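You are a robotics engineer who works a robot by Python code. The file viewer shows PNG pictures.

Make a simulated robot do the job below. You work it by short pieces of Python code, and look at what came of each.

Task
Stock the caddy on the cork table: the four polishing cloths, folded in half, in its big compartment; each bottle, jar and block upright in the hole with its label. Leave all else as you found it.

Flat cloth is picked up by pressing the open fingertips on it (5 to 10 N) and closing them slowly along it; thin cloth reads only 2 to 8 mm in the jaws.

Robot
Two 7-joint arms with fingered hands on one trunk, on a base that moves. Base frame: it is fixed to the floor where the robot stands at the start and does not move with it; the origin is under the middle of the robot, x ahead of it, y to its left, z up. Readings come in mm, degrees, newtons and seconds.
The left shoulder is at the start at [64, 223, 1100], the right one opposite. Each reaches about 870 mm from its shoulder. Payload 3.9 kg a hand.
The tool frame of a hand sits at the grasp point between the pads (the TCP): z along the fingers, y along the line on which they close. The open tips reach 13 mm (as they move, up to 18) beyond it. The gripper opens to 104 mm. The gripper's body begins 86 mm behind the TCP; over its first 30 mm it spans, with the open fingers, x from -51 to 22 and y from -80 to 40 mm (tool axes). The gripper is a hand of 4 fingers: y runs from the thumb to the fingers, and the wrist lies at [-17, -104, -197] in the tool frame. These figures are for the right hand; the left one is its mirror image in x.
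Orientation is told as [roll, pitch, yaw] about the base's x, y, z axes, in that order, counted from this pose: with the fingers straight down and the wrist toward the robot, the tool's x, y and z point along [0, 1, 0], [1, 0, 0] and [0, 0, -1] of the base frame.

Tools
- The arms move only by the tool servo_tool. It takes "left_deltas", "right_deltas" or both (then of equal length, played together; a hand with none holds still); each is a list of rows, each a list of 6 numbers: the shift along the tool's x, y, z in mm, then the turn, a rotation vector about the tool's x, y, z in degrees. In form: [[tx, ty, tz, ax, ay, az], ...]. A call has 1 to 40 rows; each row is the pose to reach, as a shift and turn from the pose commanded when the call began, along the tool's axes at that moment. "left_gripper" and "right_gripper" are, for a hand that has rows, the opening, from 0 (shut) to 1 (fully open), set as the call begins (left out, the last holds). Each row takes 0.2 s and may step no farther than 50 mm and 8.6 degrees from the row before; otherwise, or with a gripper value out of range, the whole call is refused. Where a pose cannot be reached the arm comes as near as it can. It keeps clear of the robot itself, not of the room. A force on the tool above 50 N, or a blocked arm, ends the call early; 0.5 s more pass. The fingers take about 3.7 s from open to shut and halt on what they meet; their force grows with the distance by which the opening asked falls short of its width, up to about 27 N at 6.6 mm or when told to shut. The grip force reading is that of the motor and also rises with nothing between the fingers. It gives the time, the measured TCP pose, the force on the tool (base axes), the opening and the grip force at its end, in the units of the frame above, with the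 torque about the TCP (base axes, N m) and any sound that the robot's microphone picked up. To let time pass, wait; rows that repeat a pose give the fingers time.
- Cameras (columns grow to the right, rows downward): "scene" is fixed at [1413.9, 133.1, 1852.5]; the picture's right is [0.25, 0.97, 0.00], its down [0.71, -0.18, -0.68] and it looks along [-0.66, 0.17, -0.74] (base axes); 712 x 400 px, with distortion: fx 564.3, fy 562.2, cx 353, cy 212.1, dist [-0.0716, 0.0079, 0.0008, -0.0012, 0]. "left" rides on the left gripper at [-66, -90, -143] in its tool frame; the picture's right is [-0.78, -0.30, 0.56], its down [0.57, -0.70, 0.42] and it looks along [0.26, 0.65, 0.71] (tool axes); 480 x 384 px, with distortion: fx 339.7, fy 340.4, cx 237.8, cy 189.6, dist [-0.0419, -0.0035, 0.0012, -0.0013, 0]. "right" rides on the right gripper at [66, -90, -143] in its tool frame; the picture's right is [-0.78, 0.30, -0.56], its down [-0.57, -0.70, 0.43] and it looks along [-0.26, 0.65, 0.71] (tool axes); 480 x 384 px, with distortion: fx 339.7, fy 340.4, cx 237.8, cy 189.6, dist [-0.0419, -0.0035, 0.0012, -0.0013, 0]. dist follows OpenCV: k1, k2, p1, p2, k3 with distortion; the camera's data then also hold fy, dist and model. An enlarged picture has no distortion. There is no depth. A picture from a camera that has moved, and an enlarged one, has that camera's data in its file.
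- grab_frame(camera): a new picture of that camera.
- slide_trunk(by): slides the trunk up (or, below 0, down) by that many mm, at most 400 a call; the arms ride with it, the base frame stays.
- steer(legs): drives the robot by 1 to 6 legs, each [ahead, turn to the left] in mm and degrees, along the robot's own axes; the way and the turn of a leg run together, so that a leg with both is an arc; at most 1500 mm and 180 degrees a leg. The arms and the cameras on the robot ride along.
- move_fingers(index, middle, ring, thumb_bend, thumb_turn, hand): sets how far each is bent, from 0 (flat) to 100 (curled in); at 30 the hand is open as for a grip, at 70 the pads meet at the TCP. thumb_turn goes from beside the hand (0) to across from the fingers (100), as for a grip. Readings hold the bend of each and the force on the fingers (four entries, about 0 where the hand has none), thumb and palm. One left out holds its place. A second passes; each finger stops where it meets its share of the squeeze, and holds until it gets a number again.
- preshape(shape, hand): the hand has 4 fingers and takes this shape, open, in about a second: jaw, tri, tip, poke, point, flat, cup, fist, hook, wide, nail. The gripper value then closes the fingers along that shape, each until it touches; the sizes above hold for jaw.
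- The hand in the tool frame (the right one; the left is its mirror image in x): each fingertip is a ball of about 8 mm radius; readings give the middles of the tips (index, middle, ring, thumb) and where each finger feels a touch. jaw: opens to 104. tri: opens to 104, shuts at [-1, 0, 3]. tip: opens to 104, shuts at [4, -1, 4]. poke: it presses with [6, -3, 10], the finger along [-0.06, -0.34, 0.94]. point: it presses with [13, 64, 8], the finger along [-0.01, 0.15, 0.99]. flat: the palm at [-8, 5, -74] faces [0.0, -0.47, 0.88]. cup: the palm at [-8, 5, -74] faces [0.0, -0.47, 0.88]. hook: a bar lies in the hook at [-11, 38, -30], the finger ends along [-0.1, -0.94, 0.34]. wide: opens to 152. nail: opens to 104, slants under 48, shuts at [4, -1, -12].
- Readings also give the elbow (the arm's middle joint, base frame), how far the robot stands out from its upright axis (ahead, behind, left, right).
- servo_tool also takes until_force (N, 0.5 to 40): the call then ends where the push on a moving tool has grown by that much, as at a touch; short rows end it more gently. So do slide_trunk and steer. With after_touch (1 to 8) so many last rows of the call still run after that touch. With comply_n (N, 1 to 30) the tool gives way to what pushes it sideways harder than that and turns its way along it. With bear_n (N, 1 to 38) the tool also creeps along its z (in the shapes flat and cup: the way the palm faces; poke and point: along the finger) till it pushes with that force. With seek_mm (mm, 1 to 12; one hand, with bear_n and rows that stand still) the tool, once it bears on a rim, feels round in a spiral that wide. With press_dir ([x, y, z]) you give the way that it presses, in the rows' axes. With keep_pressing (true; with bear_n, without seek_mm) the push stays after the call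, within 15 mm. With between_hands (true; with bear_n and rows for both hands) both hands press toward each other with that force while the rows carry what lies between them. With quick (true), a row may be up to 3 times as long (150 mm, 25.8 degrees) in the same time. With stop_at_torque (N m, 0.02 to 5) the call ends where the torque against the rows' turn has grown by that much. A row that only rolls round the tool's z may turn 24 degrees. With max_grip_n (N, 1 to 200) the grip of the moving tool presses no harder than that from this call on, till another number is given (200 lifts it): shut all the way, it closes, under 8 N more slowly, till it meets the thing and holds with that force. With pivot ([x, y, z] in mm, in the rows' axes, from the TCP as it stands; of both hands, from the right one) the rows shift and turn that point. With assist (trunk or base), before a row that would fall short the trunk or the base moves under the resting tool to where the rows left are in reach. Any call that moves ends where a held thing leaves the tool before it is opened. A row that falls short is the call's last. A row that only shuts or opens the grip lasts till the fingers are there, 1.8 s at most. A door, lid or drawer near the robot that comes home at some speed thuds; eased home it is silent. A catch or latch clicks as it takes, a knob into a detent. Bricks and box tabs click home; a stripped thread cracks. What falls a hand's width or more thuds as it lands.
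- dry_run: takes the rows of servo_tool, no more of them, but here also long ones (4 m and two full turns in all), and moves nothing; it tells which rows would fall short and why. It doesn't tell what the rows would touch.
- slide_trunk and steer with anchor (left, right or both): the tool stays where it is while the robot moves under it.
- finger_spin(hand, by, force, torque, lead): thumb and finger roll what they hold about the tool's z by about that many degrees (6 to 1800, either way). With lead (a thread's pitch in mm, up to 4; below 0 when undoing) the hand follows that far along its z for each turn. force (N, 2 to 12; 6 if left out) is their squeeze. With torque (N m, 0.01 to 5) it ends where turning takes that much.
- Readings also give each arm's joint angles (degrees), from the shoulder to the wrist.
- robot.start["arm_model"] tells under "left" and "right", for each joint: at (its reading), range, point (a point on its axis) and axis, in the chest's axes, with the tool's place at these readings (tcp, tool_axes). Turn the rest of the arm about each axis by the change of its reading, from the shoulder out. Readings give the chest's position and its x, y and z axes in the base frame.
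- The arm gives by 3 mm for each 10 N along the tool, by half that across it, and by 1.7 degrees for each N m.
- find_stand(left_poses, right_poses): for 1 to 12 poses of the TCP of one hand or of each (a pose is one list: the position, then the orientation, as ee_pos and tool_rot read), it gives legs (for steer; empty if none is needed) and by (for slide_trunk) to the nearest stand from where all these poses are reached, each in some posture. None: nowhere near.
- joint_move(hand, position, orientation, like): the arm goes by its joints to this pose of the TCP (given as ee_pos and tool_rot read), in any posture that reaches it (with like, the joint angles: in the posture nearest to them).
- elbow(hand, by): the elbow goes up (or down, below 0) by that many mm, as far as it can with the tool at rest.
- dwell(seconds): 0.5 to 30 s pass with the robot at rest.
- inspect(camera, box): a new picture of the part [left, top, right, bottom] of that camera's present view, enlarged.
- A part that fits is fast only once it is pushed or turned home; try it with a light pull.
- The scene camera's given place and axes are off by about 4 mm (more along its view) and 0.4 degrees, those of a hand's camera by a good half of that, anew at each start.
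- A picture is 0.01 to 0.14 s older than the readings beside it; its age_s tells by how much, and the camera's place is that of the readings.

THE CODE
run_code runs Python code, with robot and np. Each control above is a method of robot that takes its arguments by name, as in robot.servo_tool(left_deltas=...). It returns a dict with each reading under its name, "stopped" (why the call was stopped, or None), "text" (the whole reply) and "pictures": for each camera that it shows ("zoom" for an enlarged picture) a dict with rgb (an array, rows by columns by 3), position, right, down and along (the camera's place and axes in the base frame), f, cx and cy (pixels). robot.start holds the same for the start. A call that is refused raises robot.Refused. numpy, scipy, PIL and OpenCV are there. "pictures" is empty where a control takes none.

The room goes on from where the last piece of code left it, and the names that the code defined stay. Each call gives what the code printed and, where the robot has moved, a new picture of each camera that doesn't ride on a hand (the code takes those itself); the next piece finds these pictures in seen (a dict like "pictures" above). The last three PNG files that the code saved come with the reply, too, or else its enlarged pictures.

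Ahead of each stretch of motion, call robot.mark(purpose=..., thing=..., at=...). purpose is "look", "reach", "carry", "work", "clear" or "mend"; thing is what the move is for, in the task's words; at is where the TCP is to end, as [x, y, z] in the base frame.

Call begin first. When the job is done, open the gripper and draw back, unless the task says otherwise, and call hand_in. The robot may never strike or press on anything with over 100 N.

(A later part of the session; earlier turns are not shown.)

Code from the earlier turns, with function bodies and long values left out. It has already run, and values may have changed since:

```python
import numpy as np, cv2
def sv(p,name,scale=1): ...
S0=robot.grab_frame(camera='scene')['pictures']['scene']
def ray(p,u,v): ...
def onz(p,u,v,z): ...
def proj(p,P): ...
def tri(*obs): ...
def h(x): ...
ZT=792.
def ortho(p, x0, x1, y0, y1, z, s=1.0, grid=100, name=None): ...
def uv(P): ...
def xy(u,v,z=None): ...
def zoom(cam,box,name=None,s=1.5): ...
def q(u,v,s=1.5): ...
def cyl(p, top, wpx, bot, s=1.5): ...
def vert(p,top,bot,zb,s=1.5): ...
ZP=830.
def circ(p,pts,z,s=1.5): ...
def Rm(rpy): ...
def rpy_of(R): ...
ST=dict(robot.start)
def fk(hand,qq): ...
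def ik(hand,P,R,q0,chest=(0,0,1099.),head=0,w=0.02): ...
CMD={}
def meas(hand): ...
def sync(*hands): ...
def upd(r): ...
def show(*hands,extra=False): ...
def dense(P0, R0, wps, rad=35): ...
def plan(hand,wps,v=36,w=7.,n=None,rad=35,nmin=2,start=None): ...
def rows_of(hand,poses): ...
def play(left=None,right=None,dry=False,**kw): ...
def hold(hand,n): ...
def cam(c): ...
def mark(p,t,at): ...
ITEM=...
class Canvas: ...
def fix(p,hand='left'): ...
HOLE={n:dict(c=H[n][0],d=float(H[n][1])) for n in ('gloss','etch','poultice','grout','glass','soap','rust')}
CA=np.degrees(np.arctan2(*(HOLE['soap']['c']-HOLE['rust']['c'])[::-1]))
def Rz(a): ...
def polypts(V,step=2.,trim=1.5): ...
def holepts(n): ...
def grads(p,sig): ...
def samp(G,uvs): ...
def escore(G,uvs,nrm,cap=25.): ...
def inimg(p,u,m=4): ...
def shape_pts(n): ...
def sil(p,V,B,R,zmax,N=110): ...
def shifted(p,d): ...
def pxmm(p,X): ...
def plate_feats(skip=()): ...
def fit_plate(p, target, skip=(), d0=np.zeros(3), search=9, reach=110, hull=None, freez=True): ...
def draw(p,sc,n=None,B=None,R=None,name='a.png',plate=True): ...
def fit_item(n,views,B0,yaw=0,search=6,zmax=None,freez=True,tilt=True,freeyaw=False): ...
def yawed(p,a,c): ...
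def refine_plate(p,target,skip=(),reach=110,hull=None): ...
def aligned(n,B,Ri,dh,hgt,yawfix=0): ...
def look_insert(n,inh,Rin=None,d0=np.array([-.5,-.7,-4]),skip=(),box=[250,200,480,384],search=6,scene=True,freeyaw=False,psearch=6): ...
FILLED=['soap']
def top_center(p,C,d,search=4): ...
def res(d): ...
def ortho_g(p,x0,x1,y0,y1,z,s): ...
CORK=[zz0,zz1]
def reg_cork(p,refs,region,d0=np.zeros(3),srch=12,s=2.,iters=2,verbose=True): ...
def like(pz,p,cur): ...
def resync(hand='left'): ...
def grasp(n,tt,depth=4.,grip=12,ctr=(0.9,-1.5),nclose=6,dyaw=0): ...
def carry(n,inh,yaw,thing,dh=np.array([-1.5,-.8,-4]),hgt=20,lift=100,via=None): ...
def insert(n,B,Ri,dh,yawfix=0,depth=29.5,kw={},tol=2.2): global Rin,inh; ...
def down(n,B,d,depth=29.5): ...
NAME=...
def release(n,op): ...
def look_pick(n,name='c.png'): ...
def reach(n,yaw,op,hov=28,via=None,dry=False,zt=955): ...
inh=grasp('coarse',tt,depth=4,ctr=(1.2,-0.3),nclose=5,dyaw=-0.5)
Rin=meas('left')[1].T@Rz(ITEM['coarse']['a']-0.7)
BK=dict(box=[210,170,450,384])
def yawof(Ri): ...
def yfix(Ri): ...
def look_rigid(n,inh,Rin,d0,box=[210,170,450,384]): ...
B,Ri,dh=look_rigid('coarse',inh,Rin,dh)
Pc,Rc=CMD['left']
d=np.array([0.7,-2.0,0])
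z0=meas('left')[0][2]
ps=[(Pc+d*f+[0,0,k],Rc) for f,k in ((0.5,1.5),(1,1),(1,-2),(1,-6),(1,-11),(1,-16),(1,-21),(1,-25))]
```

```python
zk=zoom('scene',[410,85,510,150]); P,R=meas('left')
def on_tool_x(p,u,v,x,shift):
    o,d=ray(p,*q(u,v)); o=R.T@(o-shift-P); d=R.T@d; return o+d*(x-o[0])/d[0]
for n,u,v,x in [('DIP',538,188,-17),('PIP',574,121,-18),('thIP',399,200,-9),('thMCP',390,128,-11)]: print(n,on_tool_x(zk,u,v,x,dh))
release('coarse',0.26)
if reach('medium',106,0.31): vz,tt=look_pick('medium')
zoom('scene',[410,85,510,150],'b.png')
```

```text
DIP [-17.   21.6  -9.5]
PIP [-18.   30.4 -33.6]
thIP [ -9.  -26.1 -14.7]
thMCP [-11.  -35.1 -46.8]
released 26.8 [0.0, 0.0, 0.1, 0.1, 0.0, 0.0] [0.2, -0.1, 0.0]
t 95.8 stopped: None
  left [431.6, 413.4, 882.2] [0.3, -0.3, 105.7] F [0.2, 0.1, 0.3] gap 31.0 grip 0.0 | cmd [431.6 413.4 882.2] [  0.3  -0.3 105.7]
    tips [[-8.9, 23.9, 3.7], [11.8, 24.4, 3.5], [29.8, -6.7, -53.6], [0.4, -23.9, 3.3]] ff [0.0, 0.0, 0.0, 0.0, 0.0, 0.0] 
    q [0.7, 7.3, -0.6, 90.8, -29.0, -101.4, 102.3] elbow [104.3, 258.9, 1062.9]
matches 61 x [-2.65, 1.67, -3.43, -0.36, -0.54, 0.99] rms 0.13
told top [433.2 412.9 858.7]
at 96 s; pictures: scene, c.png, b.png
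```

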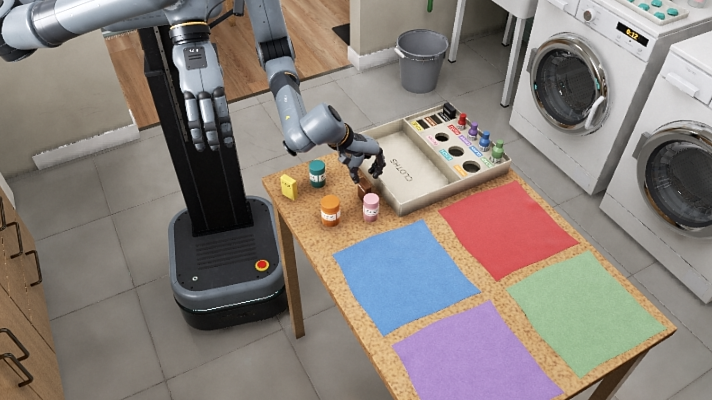

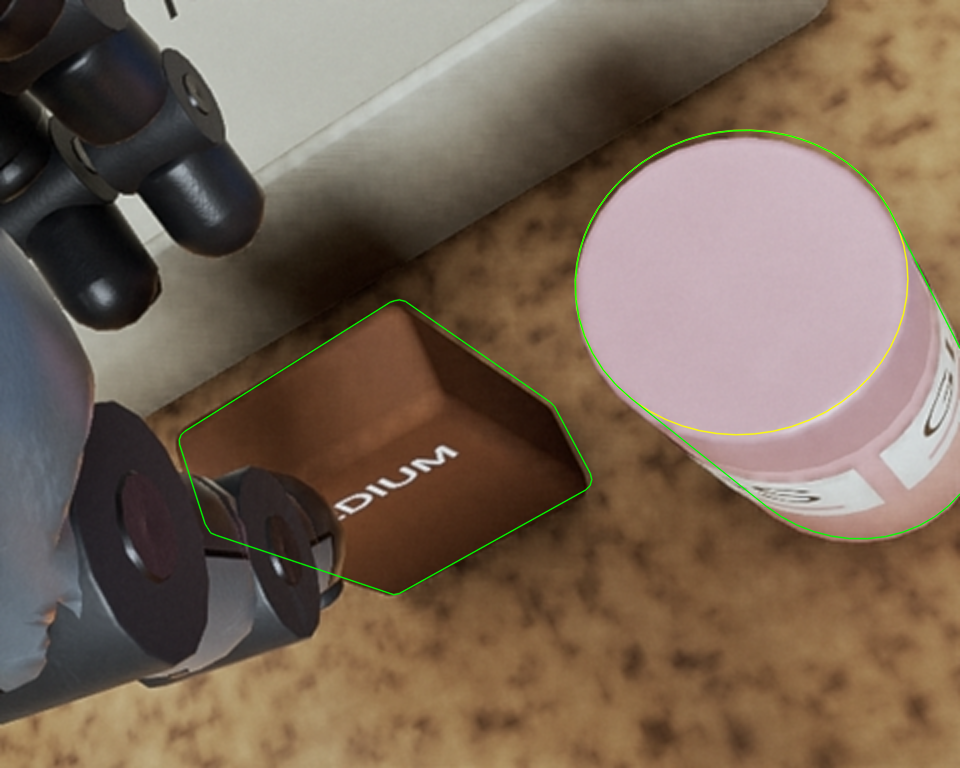

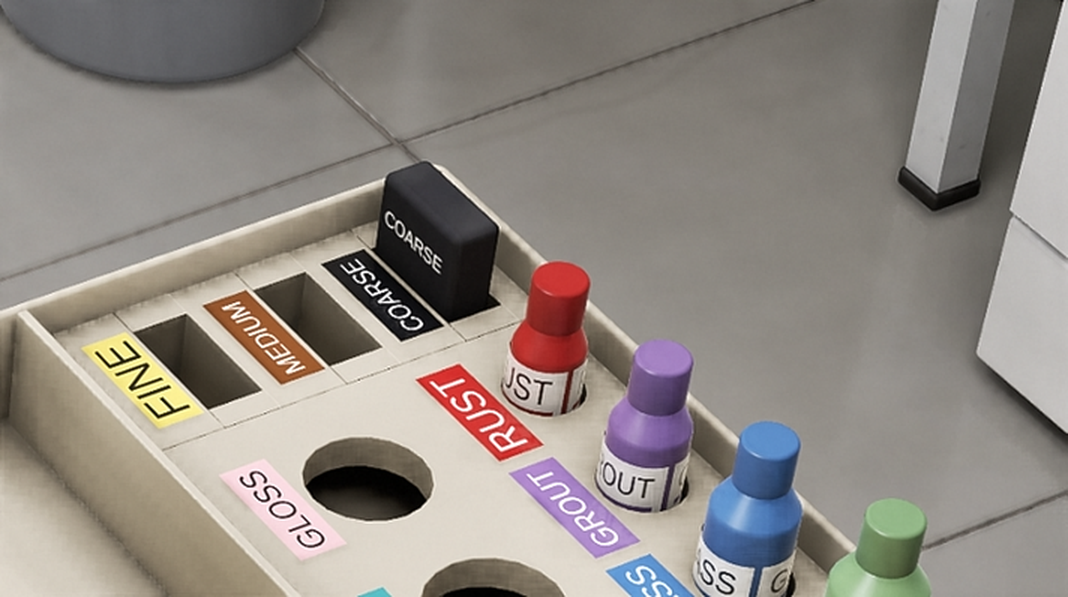

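```python
def insert(n,B,Ri,dh,yawfix=0,depth=29.5,box=[210,170,450,384],tol=2.5):
    global inh,Rin
    Pn,Rn,inh,Rin=aligned(n,B,Ri,dh,5,yawfix)
    play(left=plan('left',[(Pn,Rn)],v=8,w=5,nmin=4))
    B,Ri,dh=look_rigid(n,inh,Rin,dh,box)
    d=np.r_[HOLE[n]['c']-B[:2],0]
    if np.linalg.norm(d)>tol: print('too far off; not inserted'); return False,B,Ri,dh
    return down(n,B,d*0.8,depth),B,Ri,dh
ITEM['medium']['c']=[431.0,411.6]
inh=grasp('medium',tt,depth=3,ctr=(1.2,-0.3),nclose=4,dyaw=-0.7); Rin=meas('left')[1].T@Rz(ITEM['medium']['a']); print('inh',inh)
if ST['left_finger_gap']>5 and ST['left_grip_force']>4:
    if carry('medium',inh,CA+87.5,NAME['medium'],dh=np.array([-5,1.3,-2.5]),lift=85,hgt=24): B,Ri,dh=look_insert('medium',inh,Rin,skip=FILLED,search=4.5,d0=np.array([-5,1.3,-2.5]),freeyaw=True,**BK)
```

```text
t 99.0 stopped: None
  left [434.0, 413.0, 855.5] [0.4, -0.4, 105.3] F [0.4, 0.0, 0.2] gap 12.8 grip 12.1 | cmd [434.2 413.1 855.7] [  0.4  -0.5 105. ]
    tips [[-7.6, 16.8, 3.6], [10.9, 14.9, 4.5], [29.6, -7.1, -61.0], [-0.4, -13.6, 2.8]] ff [5.3, 6.5, 0.0, 0.0, 11.7, 0.0] 
    q [0.7, 10.5, -4.2, 86.6, -24.8, -98.9, 107.2] elbow [103.0, 274.0, 1066.1]
  ! left_touch: [[-8.1, 9.9, 4.1], [10.5, 9.6, 3.8], -, [-0.3, -8.1, 2.7]]
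inh [ 1.  -0.1 58.8]
t 102.9 stopped: None
  left [206.2, 690.1, 914.3] [0.0, 0.1, 101.8] F [0.2, 0.0, -0.2] gap 12.6 grip 12.0 | cmd [206.2 690.1 914.3] [  0.    0.1 101.8]
    tips [[-7.6, 16.8, 3.6], [10.9, 14.9, 4.5], [29.9, -4.2, -65.2], [-0.4, -13.6, 2.8]] ff [5.4, 6.2, 0.0, 0.1, 11.4, 0.0] 
    q [-27.9, 25.6, 29.9, 99.0, -0.1, -76.5, 77.0] elbow [-50.0, 355.2, 1117.8]
  ! left_touch: [[-7.5, 9.7, 3.9], [11.0, 10.0, 4.1], -, [-0.4, -8.3, 2.7]]
hand shift [-3.5  1.  -1.3] yaw 1.0 0.56 scene shift [0.1 0.2 0. ] | B [200.5 691.5 855.5] B0 [201.8 690.7 854.2] axis [-0.1  1.2] yaw 14.5 score 0.51 need [ 0.5 -0. ]
at 103 s; pictures: scene, a.png, b.png
```

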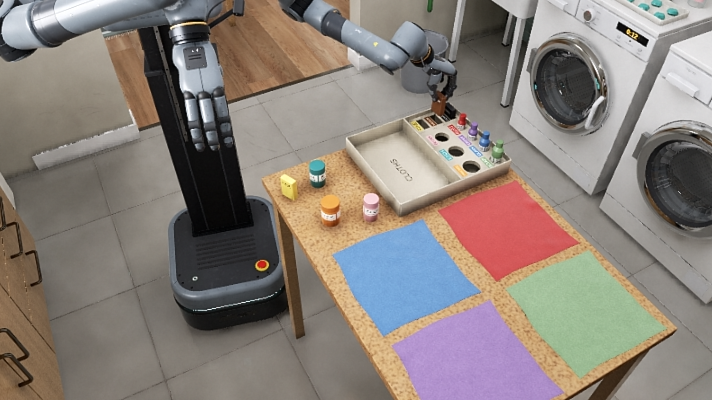

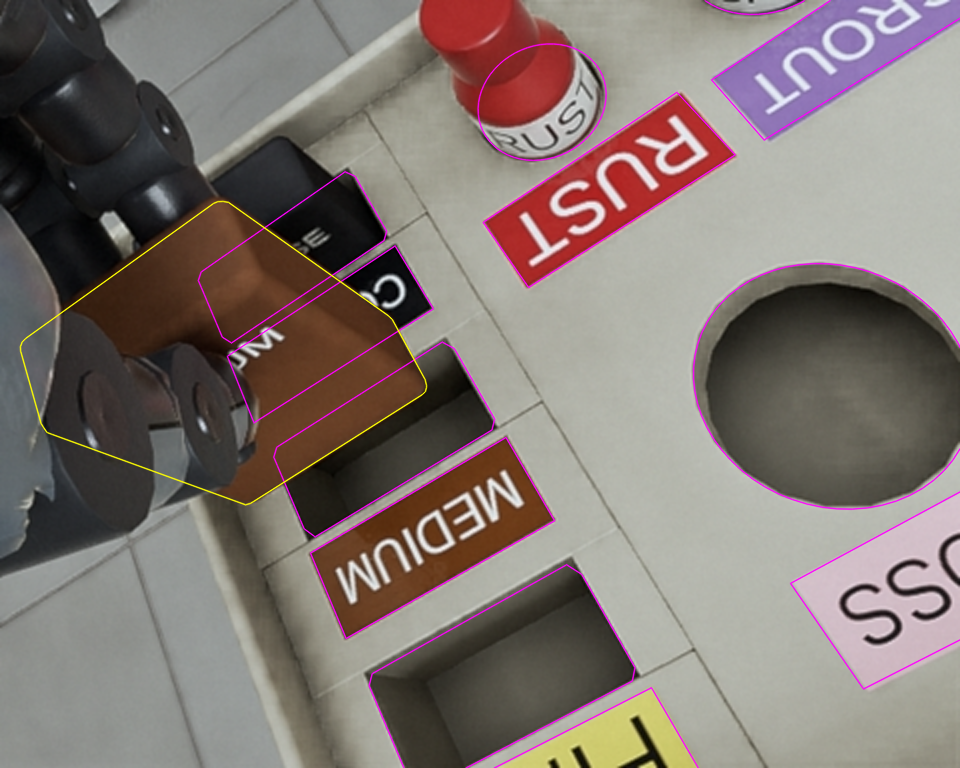

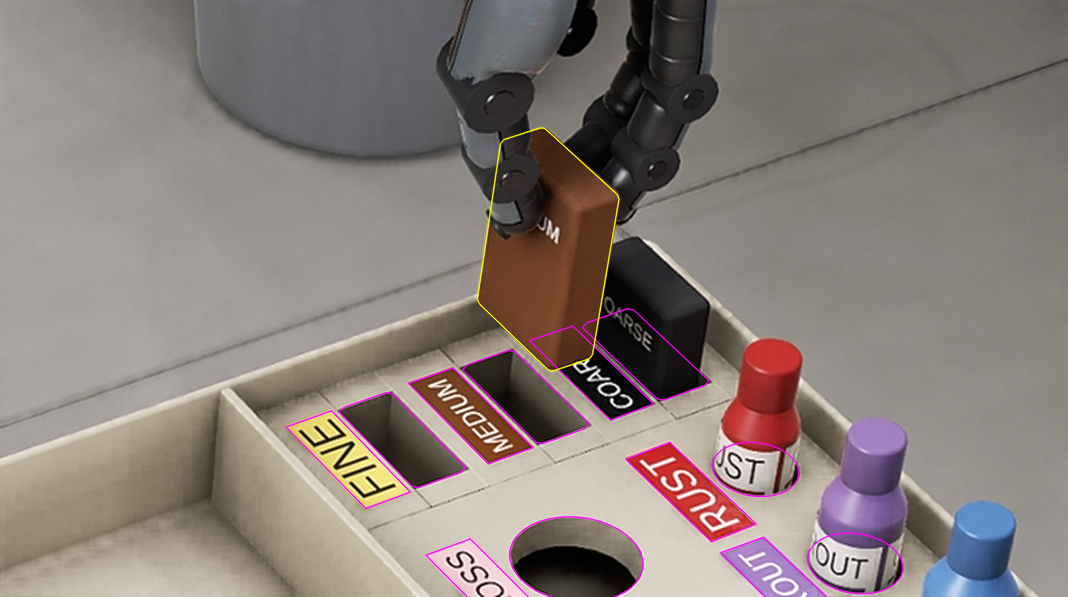

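```python
ok,B,Ri,dh=insert('medium',B,Ri,dh,yawfix=yfix(Ri),depth=25)
zoom('scene',[405,85,505,150],'c.png')
if ok:
    release('medium',0.23)
    reach('fine',127,0.33,dry=True,via=(400,400,105),zt=945)
    for z in (850,880,950): print(ik('left',[369,228,z],Rm([0,0,127]),[0.7,10.5,-4.2,86.6,-24.8,-98.9,107.2],(0,0,1349)))
```

```text
dh [-3.5  1.  -1.2] ds [0.1 0.2 0. ] B [200.9 690.5 835.1] need [0.1 0.9] axis [-0.3  0.3] yaw 14.0
t 106.4 stopped: None
  left [207.1, 688.4, 863.5] [-0.4, -0.7, 101.3] F [0.4, -0.1, -0.1] gap 12.6 grip 12.2 | cmd [206.8 689.6 863.7] [ -0.2  -1.1 101.3]
    tips [[-8.4, 14.9, 4.4], [10.9, 14.9, 4.5], [29.8, -3.5, -64.2], [-0.4, -13.6, 2.8]] ff [5.5, 6.0, 0.1, 0.0, 11.5, 0.0] 
    q [-26.0, 23.5, 26.9, 91.1, -4.7, -68.6, 80.0] elbow [-41.1, 345.1, 1109.1]
  ! left_touch: [[-8.4, 10.6, 3.7], [10.9, 9.5, 3.7], -, [0.3, -8.6, 3.7]]
depth 25.2
released 22.3 [0.1, 3.2, 0.0, 0.0, 0.1, 0.0] [1.3, -3.1, 1.0]
21 left hand would fall short: row 17, 18, 19, 20, 21 (row 17: the arm would meet the robot's body; short by 35.0 mm and 4.0 degrees; another posture of the arm reaches the last pose; with assist the robot looks for a place from which the rows are in reach)
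left fingertips at the last pose, as now bent (base frame): [[365.0, 251.0, 878.0], [349.0, 239.0, 879.0], [348.0, 209.0, 946.0], [381.0, 215.0, 879.0]]
(array([  -5. ,  -12.5,  -12.9,   88.8,  -39.1, -114. ,  133.5]), 0.0, array([  75.3,  154.2, 1066.8]))
(array([  -5.6,  -19. ,   -8.7,   92.4,  -48.4, -114. ,  126.5]), 0.0, array([  74.9,  125. , 1075.6]))
(array([  -8.9,  -22. ,  -10.1,  103.1,  -55.9, -114. ,  117.9]), 30.4, array([  61.5,  110.3, 1081.4]))
at 108 s; pictures: scene, a.png, b.png, c.png
```

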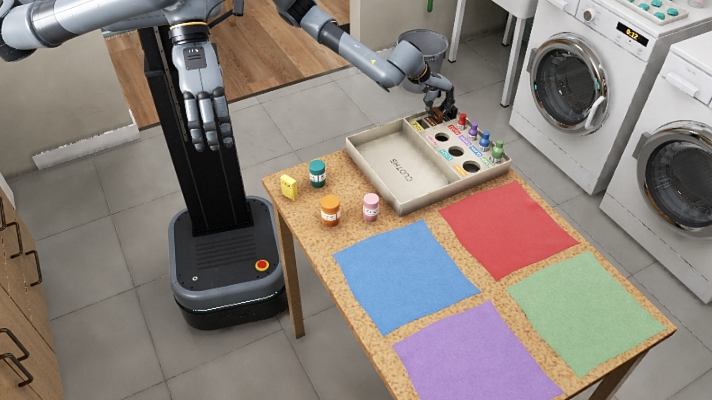

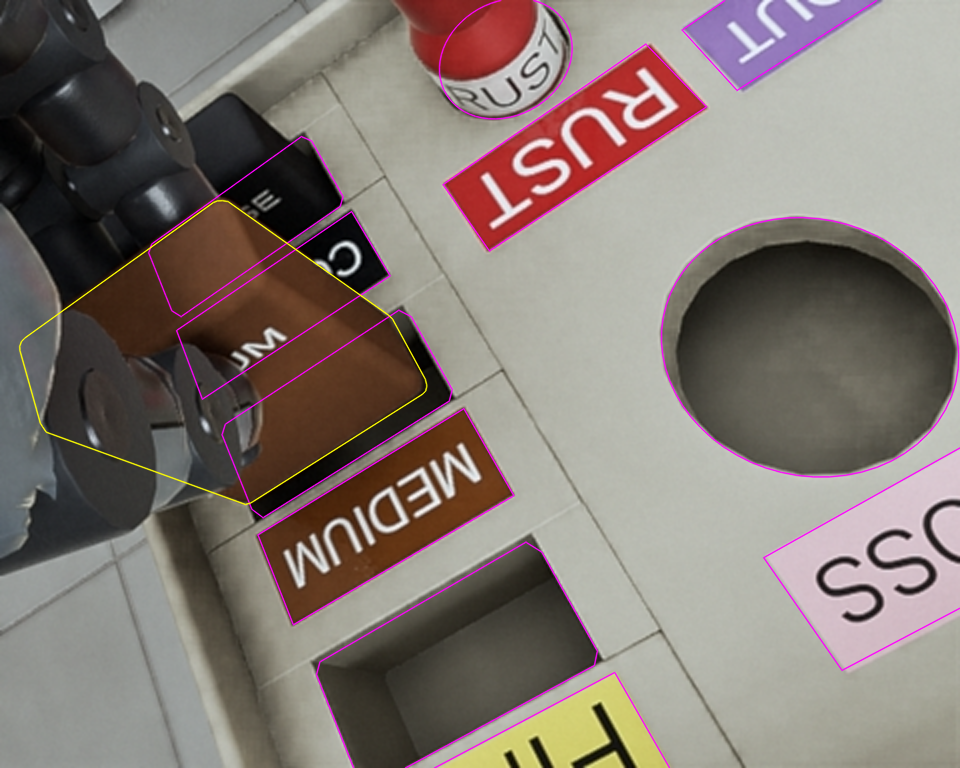

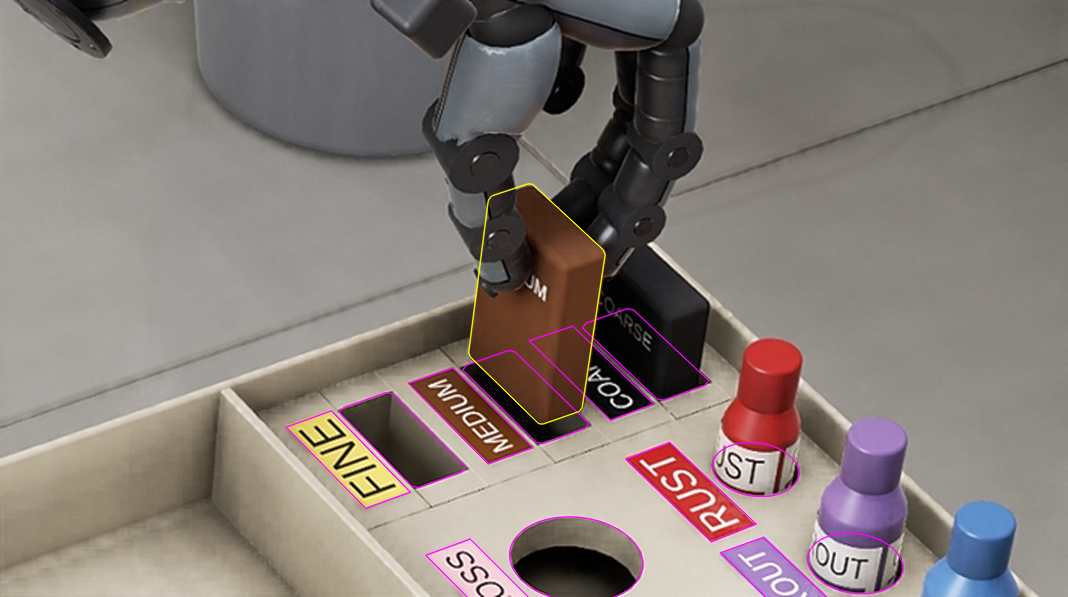

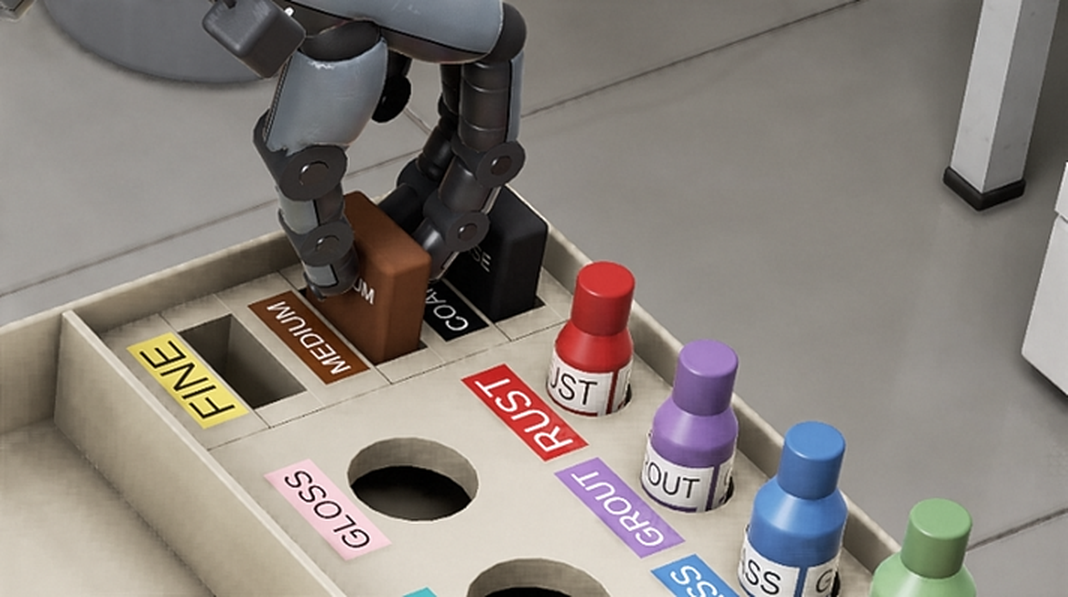

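```python
P0,R0=CMD['left']; f=np.r_[HOLE['fine']['c']+[3.5,-1],0]
base=[(P0+[0,0,80],R0),(np.array([330,470,960]),Rm([0,0,25])),(np.array([370,229,935]),Rm([0,0,-53])),(np.array([370,229,852]),Rm([0,0,-53])),(np.array([370,229,960]),Rm([0,0,-53]))]
print(play(left=base+[(f+[0,0,955],Rm([0,0,-78])),(f+[0,0,860],Rm([0,0,-78]))],dry=True))
print(play(left=base+[(np.array([330,470,960]),Rm([0,0,25])),(f+[0,0,955],Rm([0,0,102])),(f+[0,0,860],Rm([0,0,102]))],dry=True))
```

```text
every row is in reach
left fingertips at the last pose, as now bent (base frame): [[210.0, 626.0, 856.0], [229.0, 630.0, 857.0], [243.0, 656.0, 924.0], [211.0, 666.0, 857.0]]
every row is in reach
left fingertips at the last pose, as now bent (base frame): [[220.0, 667.0, 856.0], [200.0, 663.0, 857.0], [186.0, 636.0, 924.0], [219.0, 627.0, 857.0]]
at 108 s; pictures: scene
```

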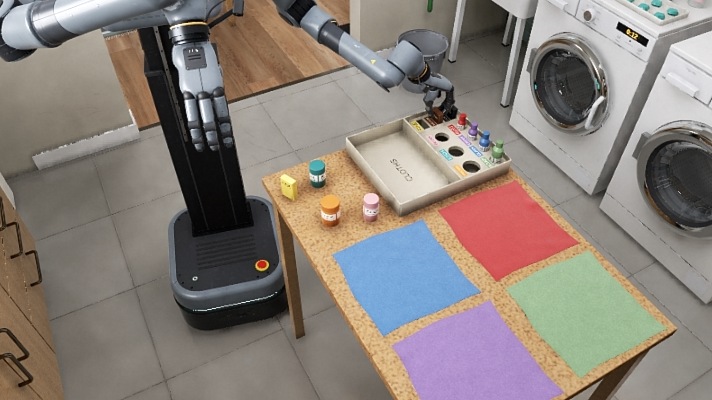

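```python
P0,R0=CMD['left']; tg=np.r_[ITEM['fine']['c'],854]+[1.5,2,2]
ps=plan('left',[(P0+[0,-2,85],None),([330,470,955],[0,0,25]),([tg[0],tg[1],930],[0,0,-50]),(tg+[0,0,28],[0,0,-52.5])],rad=40,w=8)
print(len(ps),play(left=ps,dry=True)[:40])
mark('clear',NAME['medium'],ps[2][0]); play(left=ps[:3]); print(ST['left_force'],ST['left_finger forces'])
mark('reach',NAME['fine'],tg-[0,0,4]); play(left=ps[3:],left_gripper=0.34); resync(); show()
vz,tt=look_pick('fine'); zoom('scene',[405,85,505,150],'b.png')
```

```text
26 every row is in reach
left fingertips at
[0.3, -0.3, 0.0] [0.0, 0.1, 0.0, 0.1, 0.1, 0.1]
t 114.0 stopped: None
  left [369.2, 230.8, 881.5] [-0.1, 0.4, -52.6] F [0.1, 0.3, 0.2] gap 31.3 grip 0.1 | cmd [369.2 230.8 881.5] [ -0.1   0.4 -52.6]
    tips [[-9.0, 24.5, 4.6], [11.0, 25.8, 4.4], [29.6, -7.2, -53.8], [0.1, -27.2, 3.3]] ff [0.0, 0.0, 0.0, 0.0, 0.0, 0.1] 
    q [-15.2, 65.1, -30.7, 125.8, 51.3, -36.4, -15.6] elbow [35.0, 479.2, 1215.0]
few matches 5
Traceback (most recent call last):
  File "code41", line 7, in <module>
    vz,tt=look_pick('fine'); zoom('scene',[405,85,505,150],'b.png')
          ~~~~~~~~~^^^^^^^^
  File "code27", line 13, in look_pick
    Lf=fix(cam('left')); vh,tt=reg_cork(Lf,CORK,(215,640,150,500)); it=ITEM[n]
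                         ^^^^^
TypeError: cannot unpack non-iterable NoneType object
at 114 s; pictures: scene
```

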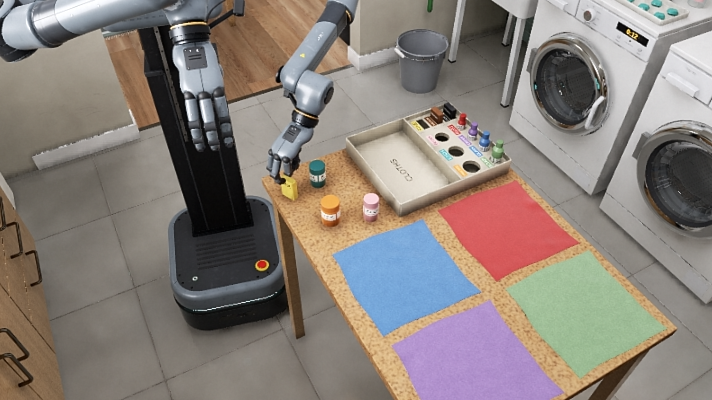

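```python
Lf=fix(cam('left')); sv(Lf,'a.png',2)
zc=zoom('scene',[258,150,348,210]); CORK.append(zc); sv(zc,'b.png',1.5)
def look_pick(n,name='c.png',region=(190,640,115,500),srch=12):
    Lf=fix(cam('left')); vh,tt=reg_cork(Lf,CORK,region,srch=srch); it=ITEM[n]
    zl=fix(zoom('left',[200,170,420,360])); vz=like(zl,Lf,vh); c=Canvas(vz,2)
    for m,i2 in ITEM.items():
        if m in FILLED: continue
        Tp=np.r_[i2['c'],i2['top']]
        if (Tp-vz['position'])@vz['along']<80 or not inimg(vz,proj(vz,Tp),-60)[0]: continue
        if 'd' in i2: c.ring(Tp,i2['d'] if i2['d']>35 else i2['d']*0.6)
        U=sil(vz,shape_pts(m),np.r_[i2['c'],ZT],Rz(i2.get('a',0)),999)[2]; cv2.polylines(c.im,[np.round(((U+.5)*2-.5)*16).astype(np.int32)],True,(0,255,0),1,cv2.LINE_AA,4)
    c.save(name); print('told top',tt(np.r_[it['c'],it['top']])); return vz,tt
vz,tt=look_pick('fine')
```

```text
matches 17 x [-2.5, -5.6, -1.13, -0.83, -0.19, 0.54] rms 0.13
told top [370.8 234.8 854.4]
at 114 s; pictures: a.png, b.png, c.png
```

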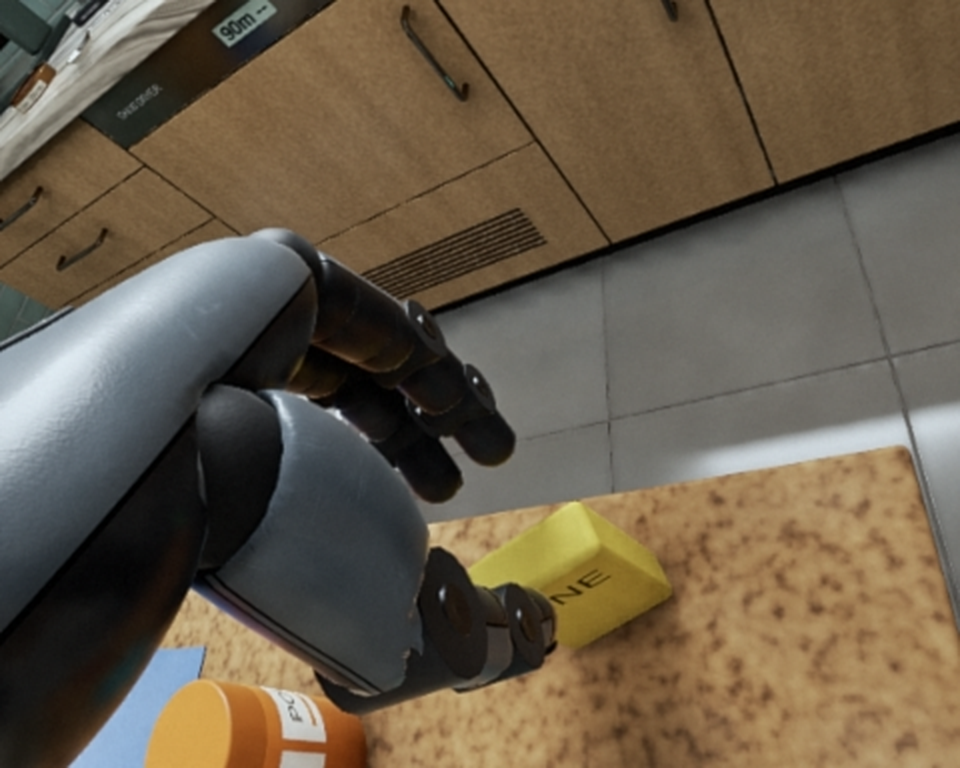

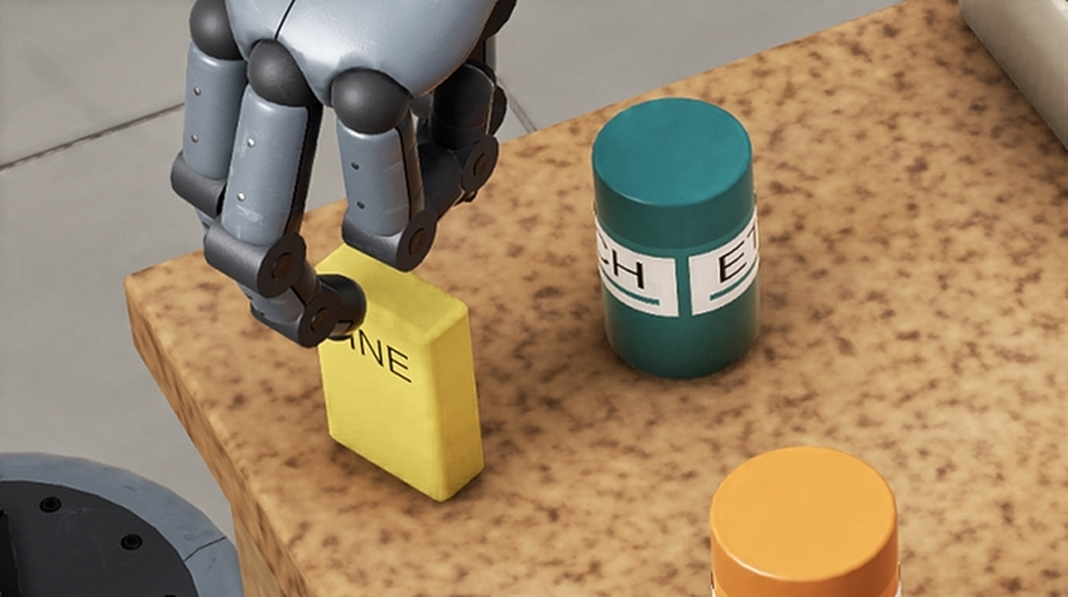

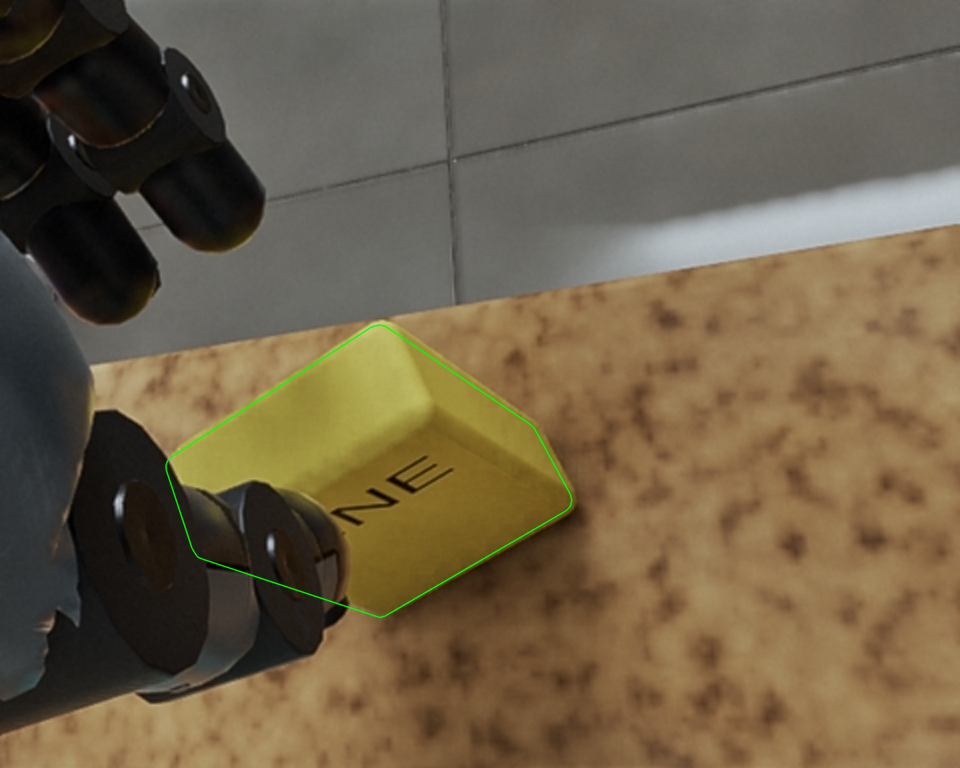

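```python
print('cabinet foot',[uv(onz(Lf,h(u),h(v),0)).round(0).tolist() for u,v in [(430,316),(610,250),(777,190),(955,135)]])
ITEM['fine']['c']=[368.7,227.3]
inh=grasp('fine',tt,depth=3,ctr=(1.2,-0.3),nclose=4,dyaw=0); Rin=meas('left')[1].T@Rz(ITEM['fine']['a']); print('inh',inh)
if ST['left_finger_gap']>5 and ST['left_grip_force']>4:
    if carry('fine',inh,CA-92,NAME['fine'],dh=np.array([-2,0,-3.]),lift=90,hgt=30): B,Ri,dh=look_insert('fine',inh,Rin,skip=FILLED,search=4.5,d0=np.array([-2,0,-3.]),freeyaw=True,psearch=9,**BK)
```

```text
cabinet foot [[863.0, -794.0], [406.0, -801.0], [80.0, -805.0], [-199.0, -792.0]]
t 117.0 stopped: None
  left [369.9, 233.3, 851.5] [0.2, 0.7, -52.7] F [0.5, -0.1, 0.3] gap 9.4 grip 12.1 | cmd [369.6 233.5 851.4] [  0.4   0.8 -52.6]
    tips [[-8.2, 12.3, 4.6], [10.7, 13.7, 4.5], [29.5, -6.5, -61.7], [1.6, -17.1, 2.6]] ff [8.1, 4.9, 0.1, 0.0, 12.9, 0.1] 
    q [-13.6, 61.9, -33.9, 120.7, 50.0, -34.6, -18.0] elbow [38.1, 470.0, 1198.7]
  ! left_touch: [[-7.1, 7.8, 5.4], [11.5, 7.5, 3.2], -, [0.5, -11.3, 3.7]]
inh [ 1.2 -0.7 59.1]
t 121.2 stopped: None
  left [213.0, 645.2, 921.5] [0.2, -0.1, -78.2] F [0.3, -0.1, -1.0] gap 9.4 grip 12.0 | cmd [213.  645.2 922.1] [  0.   0. -78.]
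    tips [[-8.2, 12.3, 4.6], [10.7, 12.9, 4.2], [30.1, -5.0, -63.7], [-0.1, -17.0, 3.0]] ff [8.5, 4.4, 0.0, 0.0, 12.9, 0.0] 
    q [-26.5, 71.6, 11.2, 64.4, 115.3, -88.8, -122.4] elbow [13.9, 496.9, 1268.2]
  ! left_touch: [[-8.1, 7.1, 5.1], [11.4, 8.1, 4.5], -, [0.4, -10.9, 3.8]]
hand shift [-2.8 -2.1 -3. ] yaw 0.3 0.41 scene shift [ 0.  -0.1  0. ] | B [212.4 645.5 858.8] B0 [211.4 643.9 859.4] axis [-2.8 -1.1] yaw 10.7 score 0.56 need [-0.3  0.6]
at 121 s; pictures: scene, a.png, b.png
```

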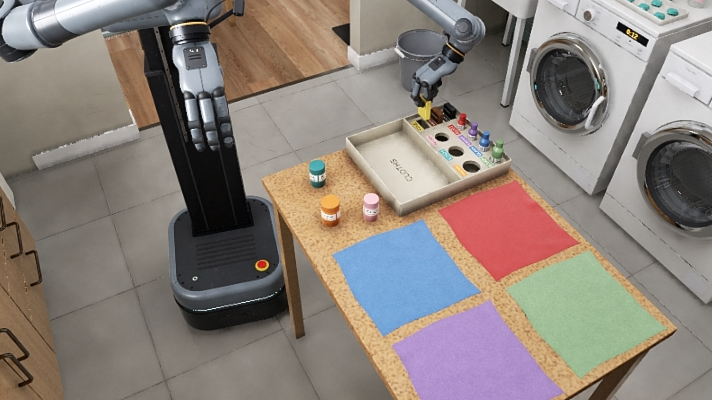

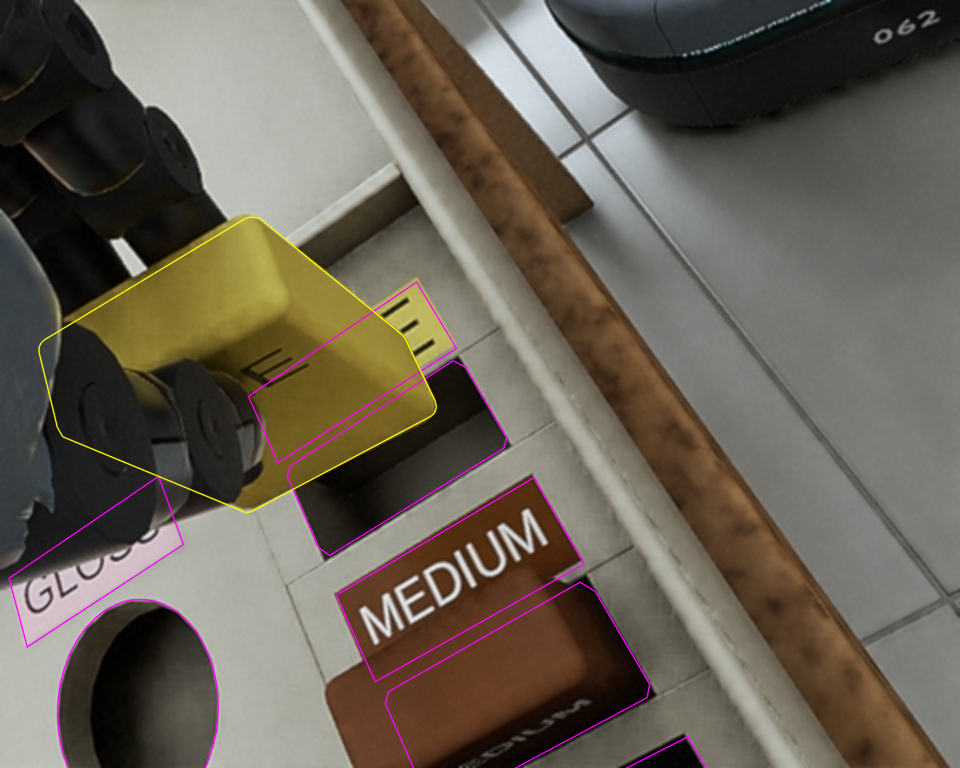

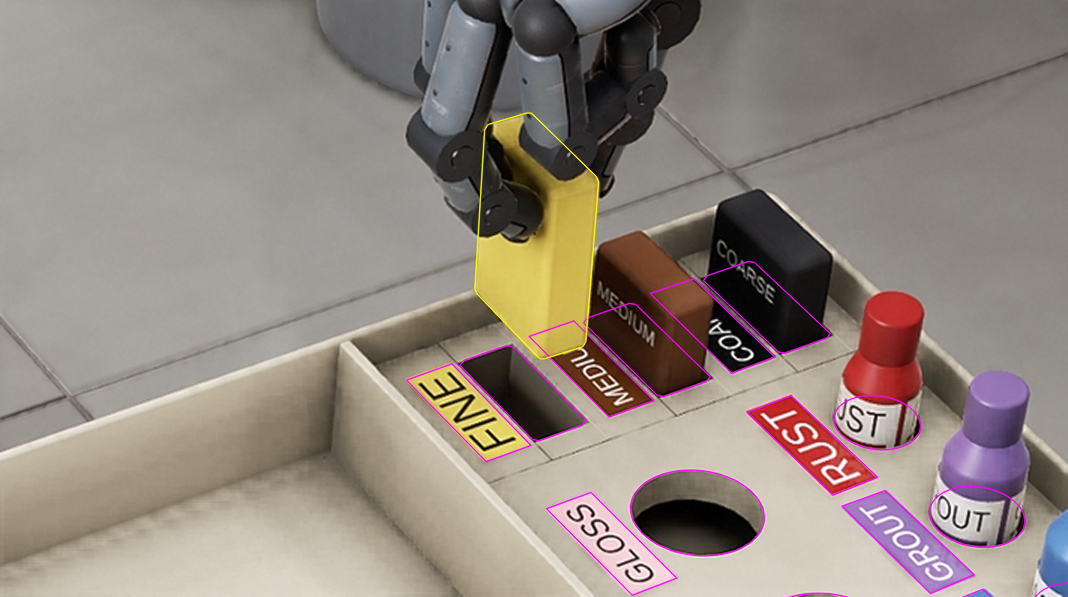

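```python
ok,B,Ri,dh=insert('fine',B,Ri,dh,yawfix=yfix(Ri),depth=22)
zoom('scene',[390,85,490,150],'c.png')
```

```text
dh [-2.3 -3.1 -5. ] ds [ 0.1 -0.   0. ] B [212.6 644.8 832.9] need [-0.6  1.3] axis [ 0.1 -0. ] yaw 14.3
t 124.4 stopped: None
  left [215.1, 648.0, 872.9] [-2.8, -0.5, -74.6] F [0.4, -0.1, -0.4] gap 10.0 grip 11.9 | cmd [215.3 648.  873.5] [ -3.   -0.4 -74.7]
    tips [[-8.2, 12.3, 4.6], [10.9, 14.9, 4.1], [30.1, -5.0, -63.7], [0.8, -16.2, 2.6]] ff [8.4, 5.0, 0.1, 0.0, 13.4, 0.0] 
    q [-12.7, 66.1, 2.9, 50.4, 108.8, -90.3, -123.9] elbow [53.0, 488.0, 1230.9]
  ! left_touch: [[-7.5, 6.8, 4.7], [11.3, 7.9, 3.3], -, [1.2, -10.6, 2.9]]
depth 22.0
at 124 s; pictures: scene, a.png, b.png, c.png
```

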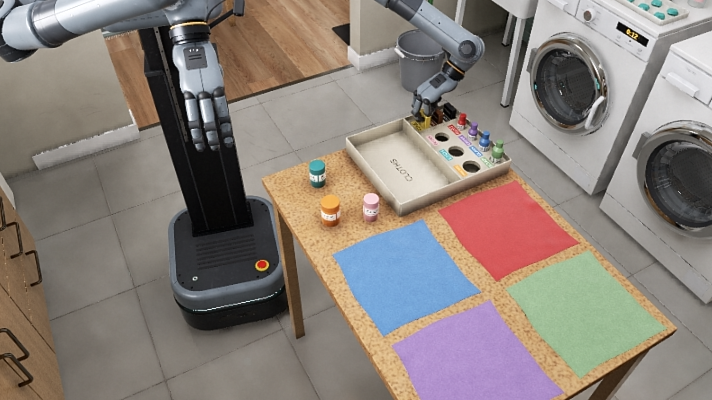

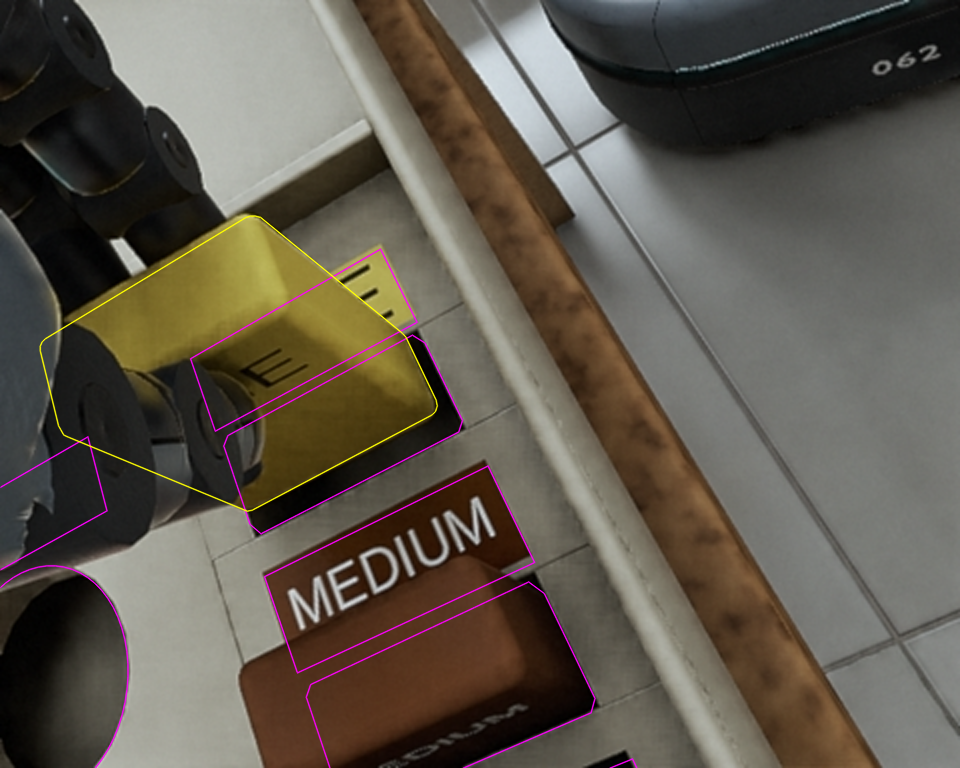

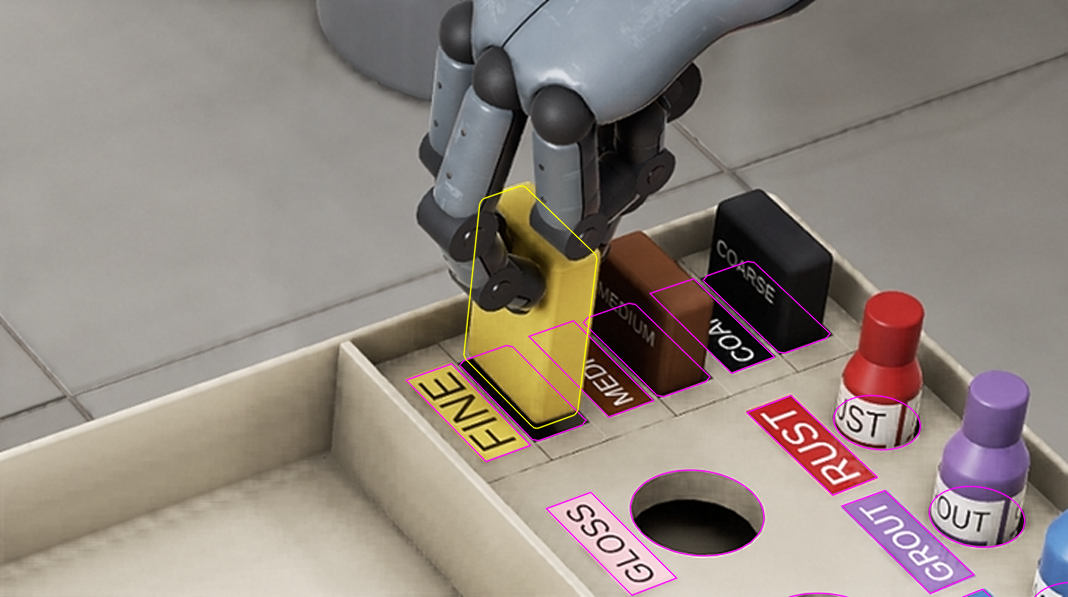

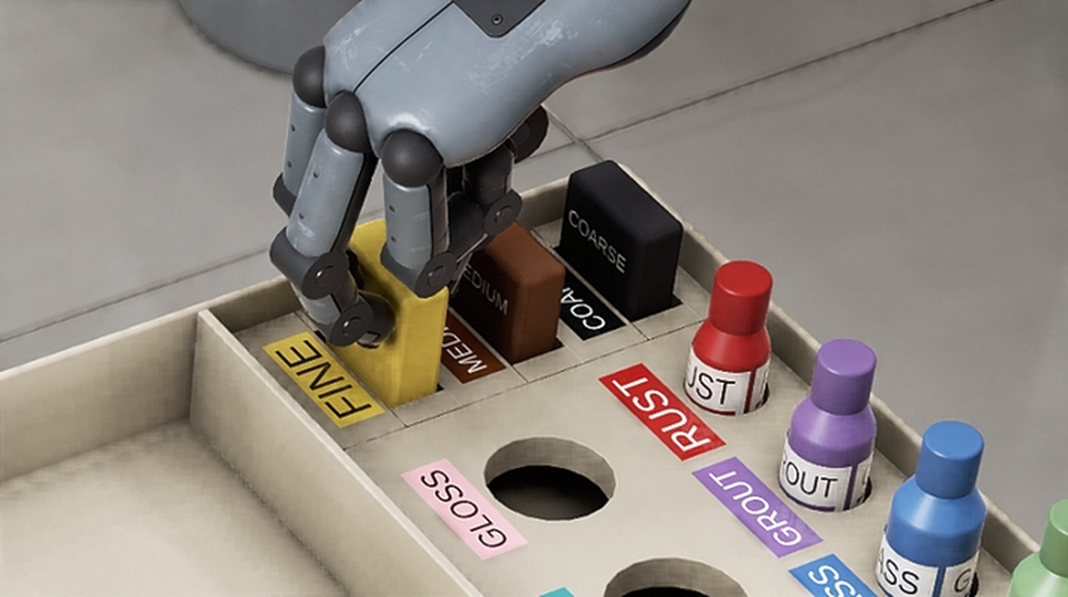

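```python
def clear_and_reach(prev,n,yaw,op,via=None,zt=950):
    it=ITEM[n]; tg=np.r_[it['c'],it['top']]+[1.5,2,3]; P0,R0=CMD['left']
    wps=[([P0[0],P0[1],zt],None)]+([([via[0],via[1],zt],[0,0,via[2]])] if via else [])+[([tg[0],tg[1],zt-20],[0,0,yaw]),(tg+[0,0,26],[0,0,yaw])]
    ps=plan('left',wps,rad=40,w=8); txt=play(left=ps,dry=True)
    if not txt.startswith('every row'): print(len(ps),txt); return False
    mark('reach',NAME[n],tg-[0,0,5]); play(left=ps,left_gripper=op); resync(); show(); return True
release('fine',0.21)
ITEM['gloss'].update(c=[493.7,411.9],top=860)
P0,R0=CMD['left']; mark('clear',NAME['fine'],P0+[0,0,25]); play(left=plan('left',[(P0+[0,0,25],None)],n=2))
if clear_and_reach('fine','gloss',40,0.56): vz,tt=look_pick('gloss')
zoom('scene',[400,90,520,170],'b.png')
```

```text
released 21.8 [0.0, 0.0, 0.0, 0.0, 0.0, 0.1] [0.3, 0.1, 0.1]
t 131.9 stopped: None
  left [494.9, 413.5, 889.3] [-0.1, 0.2, 39.9] F [0.5, 0.0, 0.2] gap 56.2 grip 0.0 | cmd [495.2 413.9 889. ] [ 0.  0. 40.]
    tips [[-10.3, 36.9, 3.7], [10.6, 37.0, 4.0], [29.9, -6.4, -53.9], [-0.3, -37.4, 3.5]] ff [0.1, 0.0, 0.0, 0.0, 0.0, 0.1] 
    q [-7.9, 33.7, -12.3, 101.6, -1.3, -65.7, 62.4] elbow [58.1, 377.9, 1104.0]
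code4:8: RuntimeWarning: overflow encountered in cast
  uv=proj(p,P).reshape(X.shape+(2,)).astype(np.float32)
matches 23 x [0.17, -1.44, -0.45, -0.75, -0.2, 0.87] rms 0.08
told top [494.6 415.2 861.8]
at 132 s; pictures: scene, c.png, b.png
```

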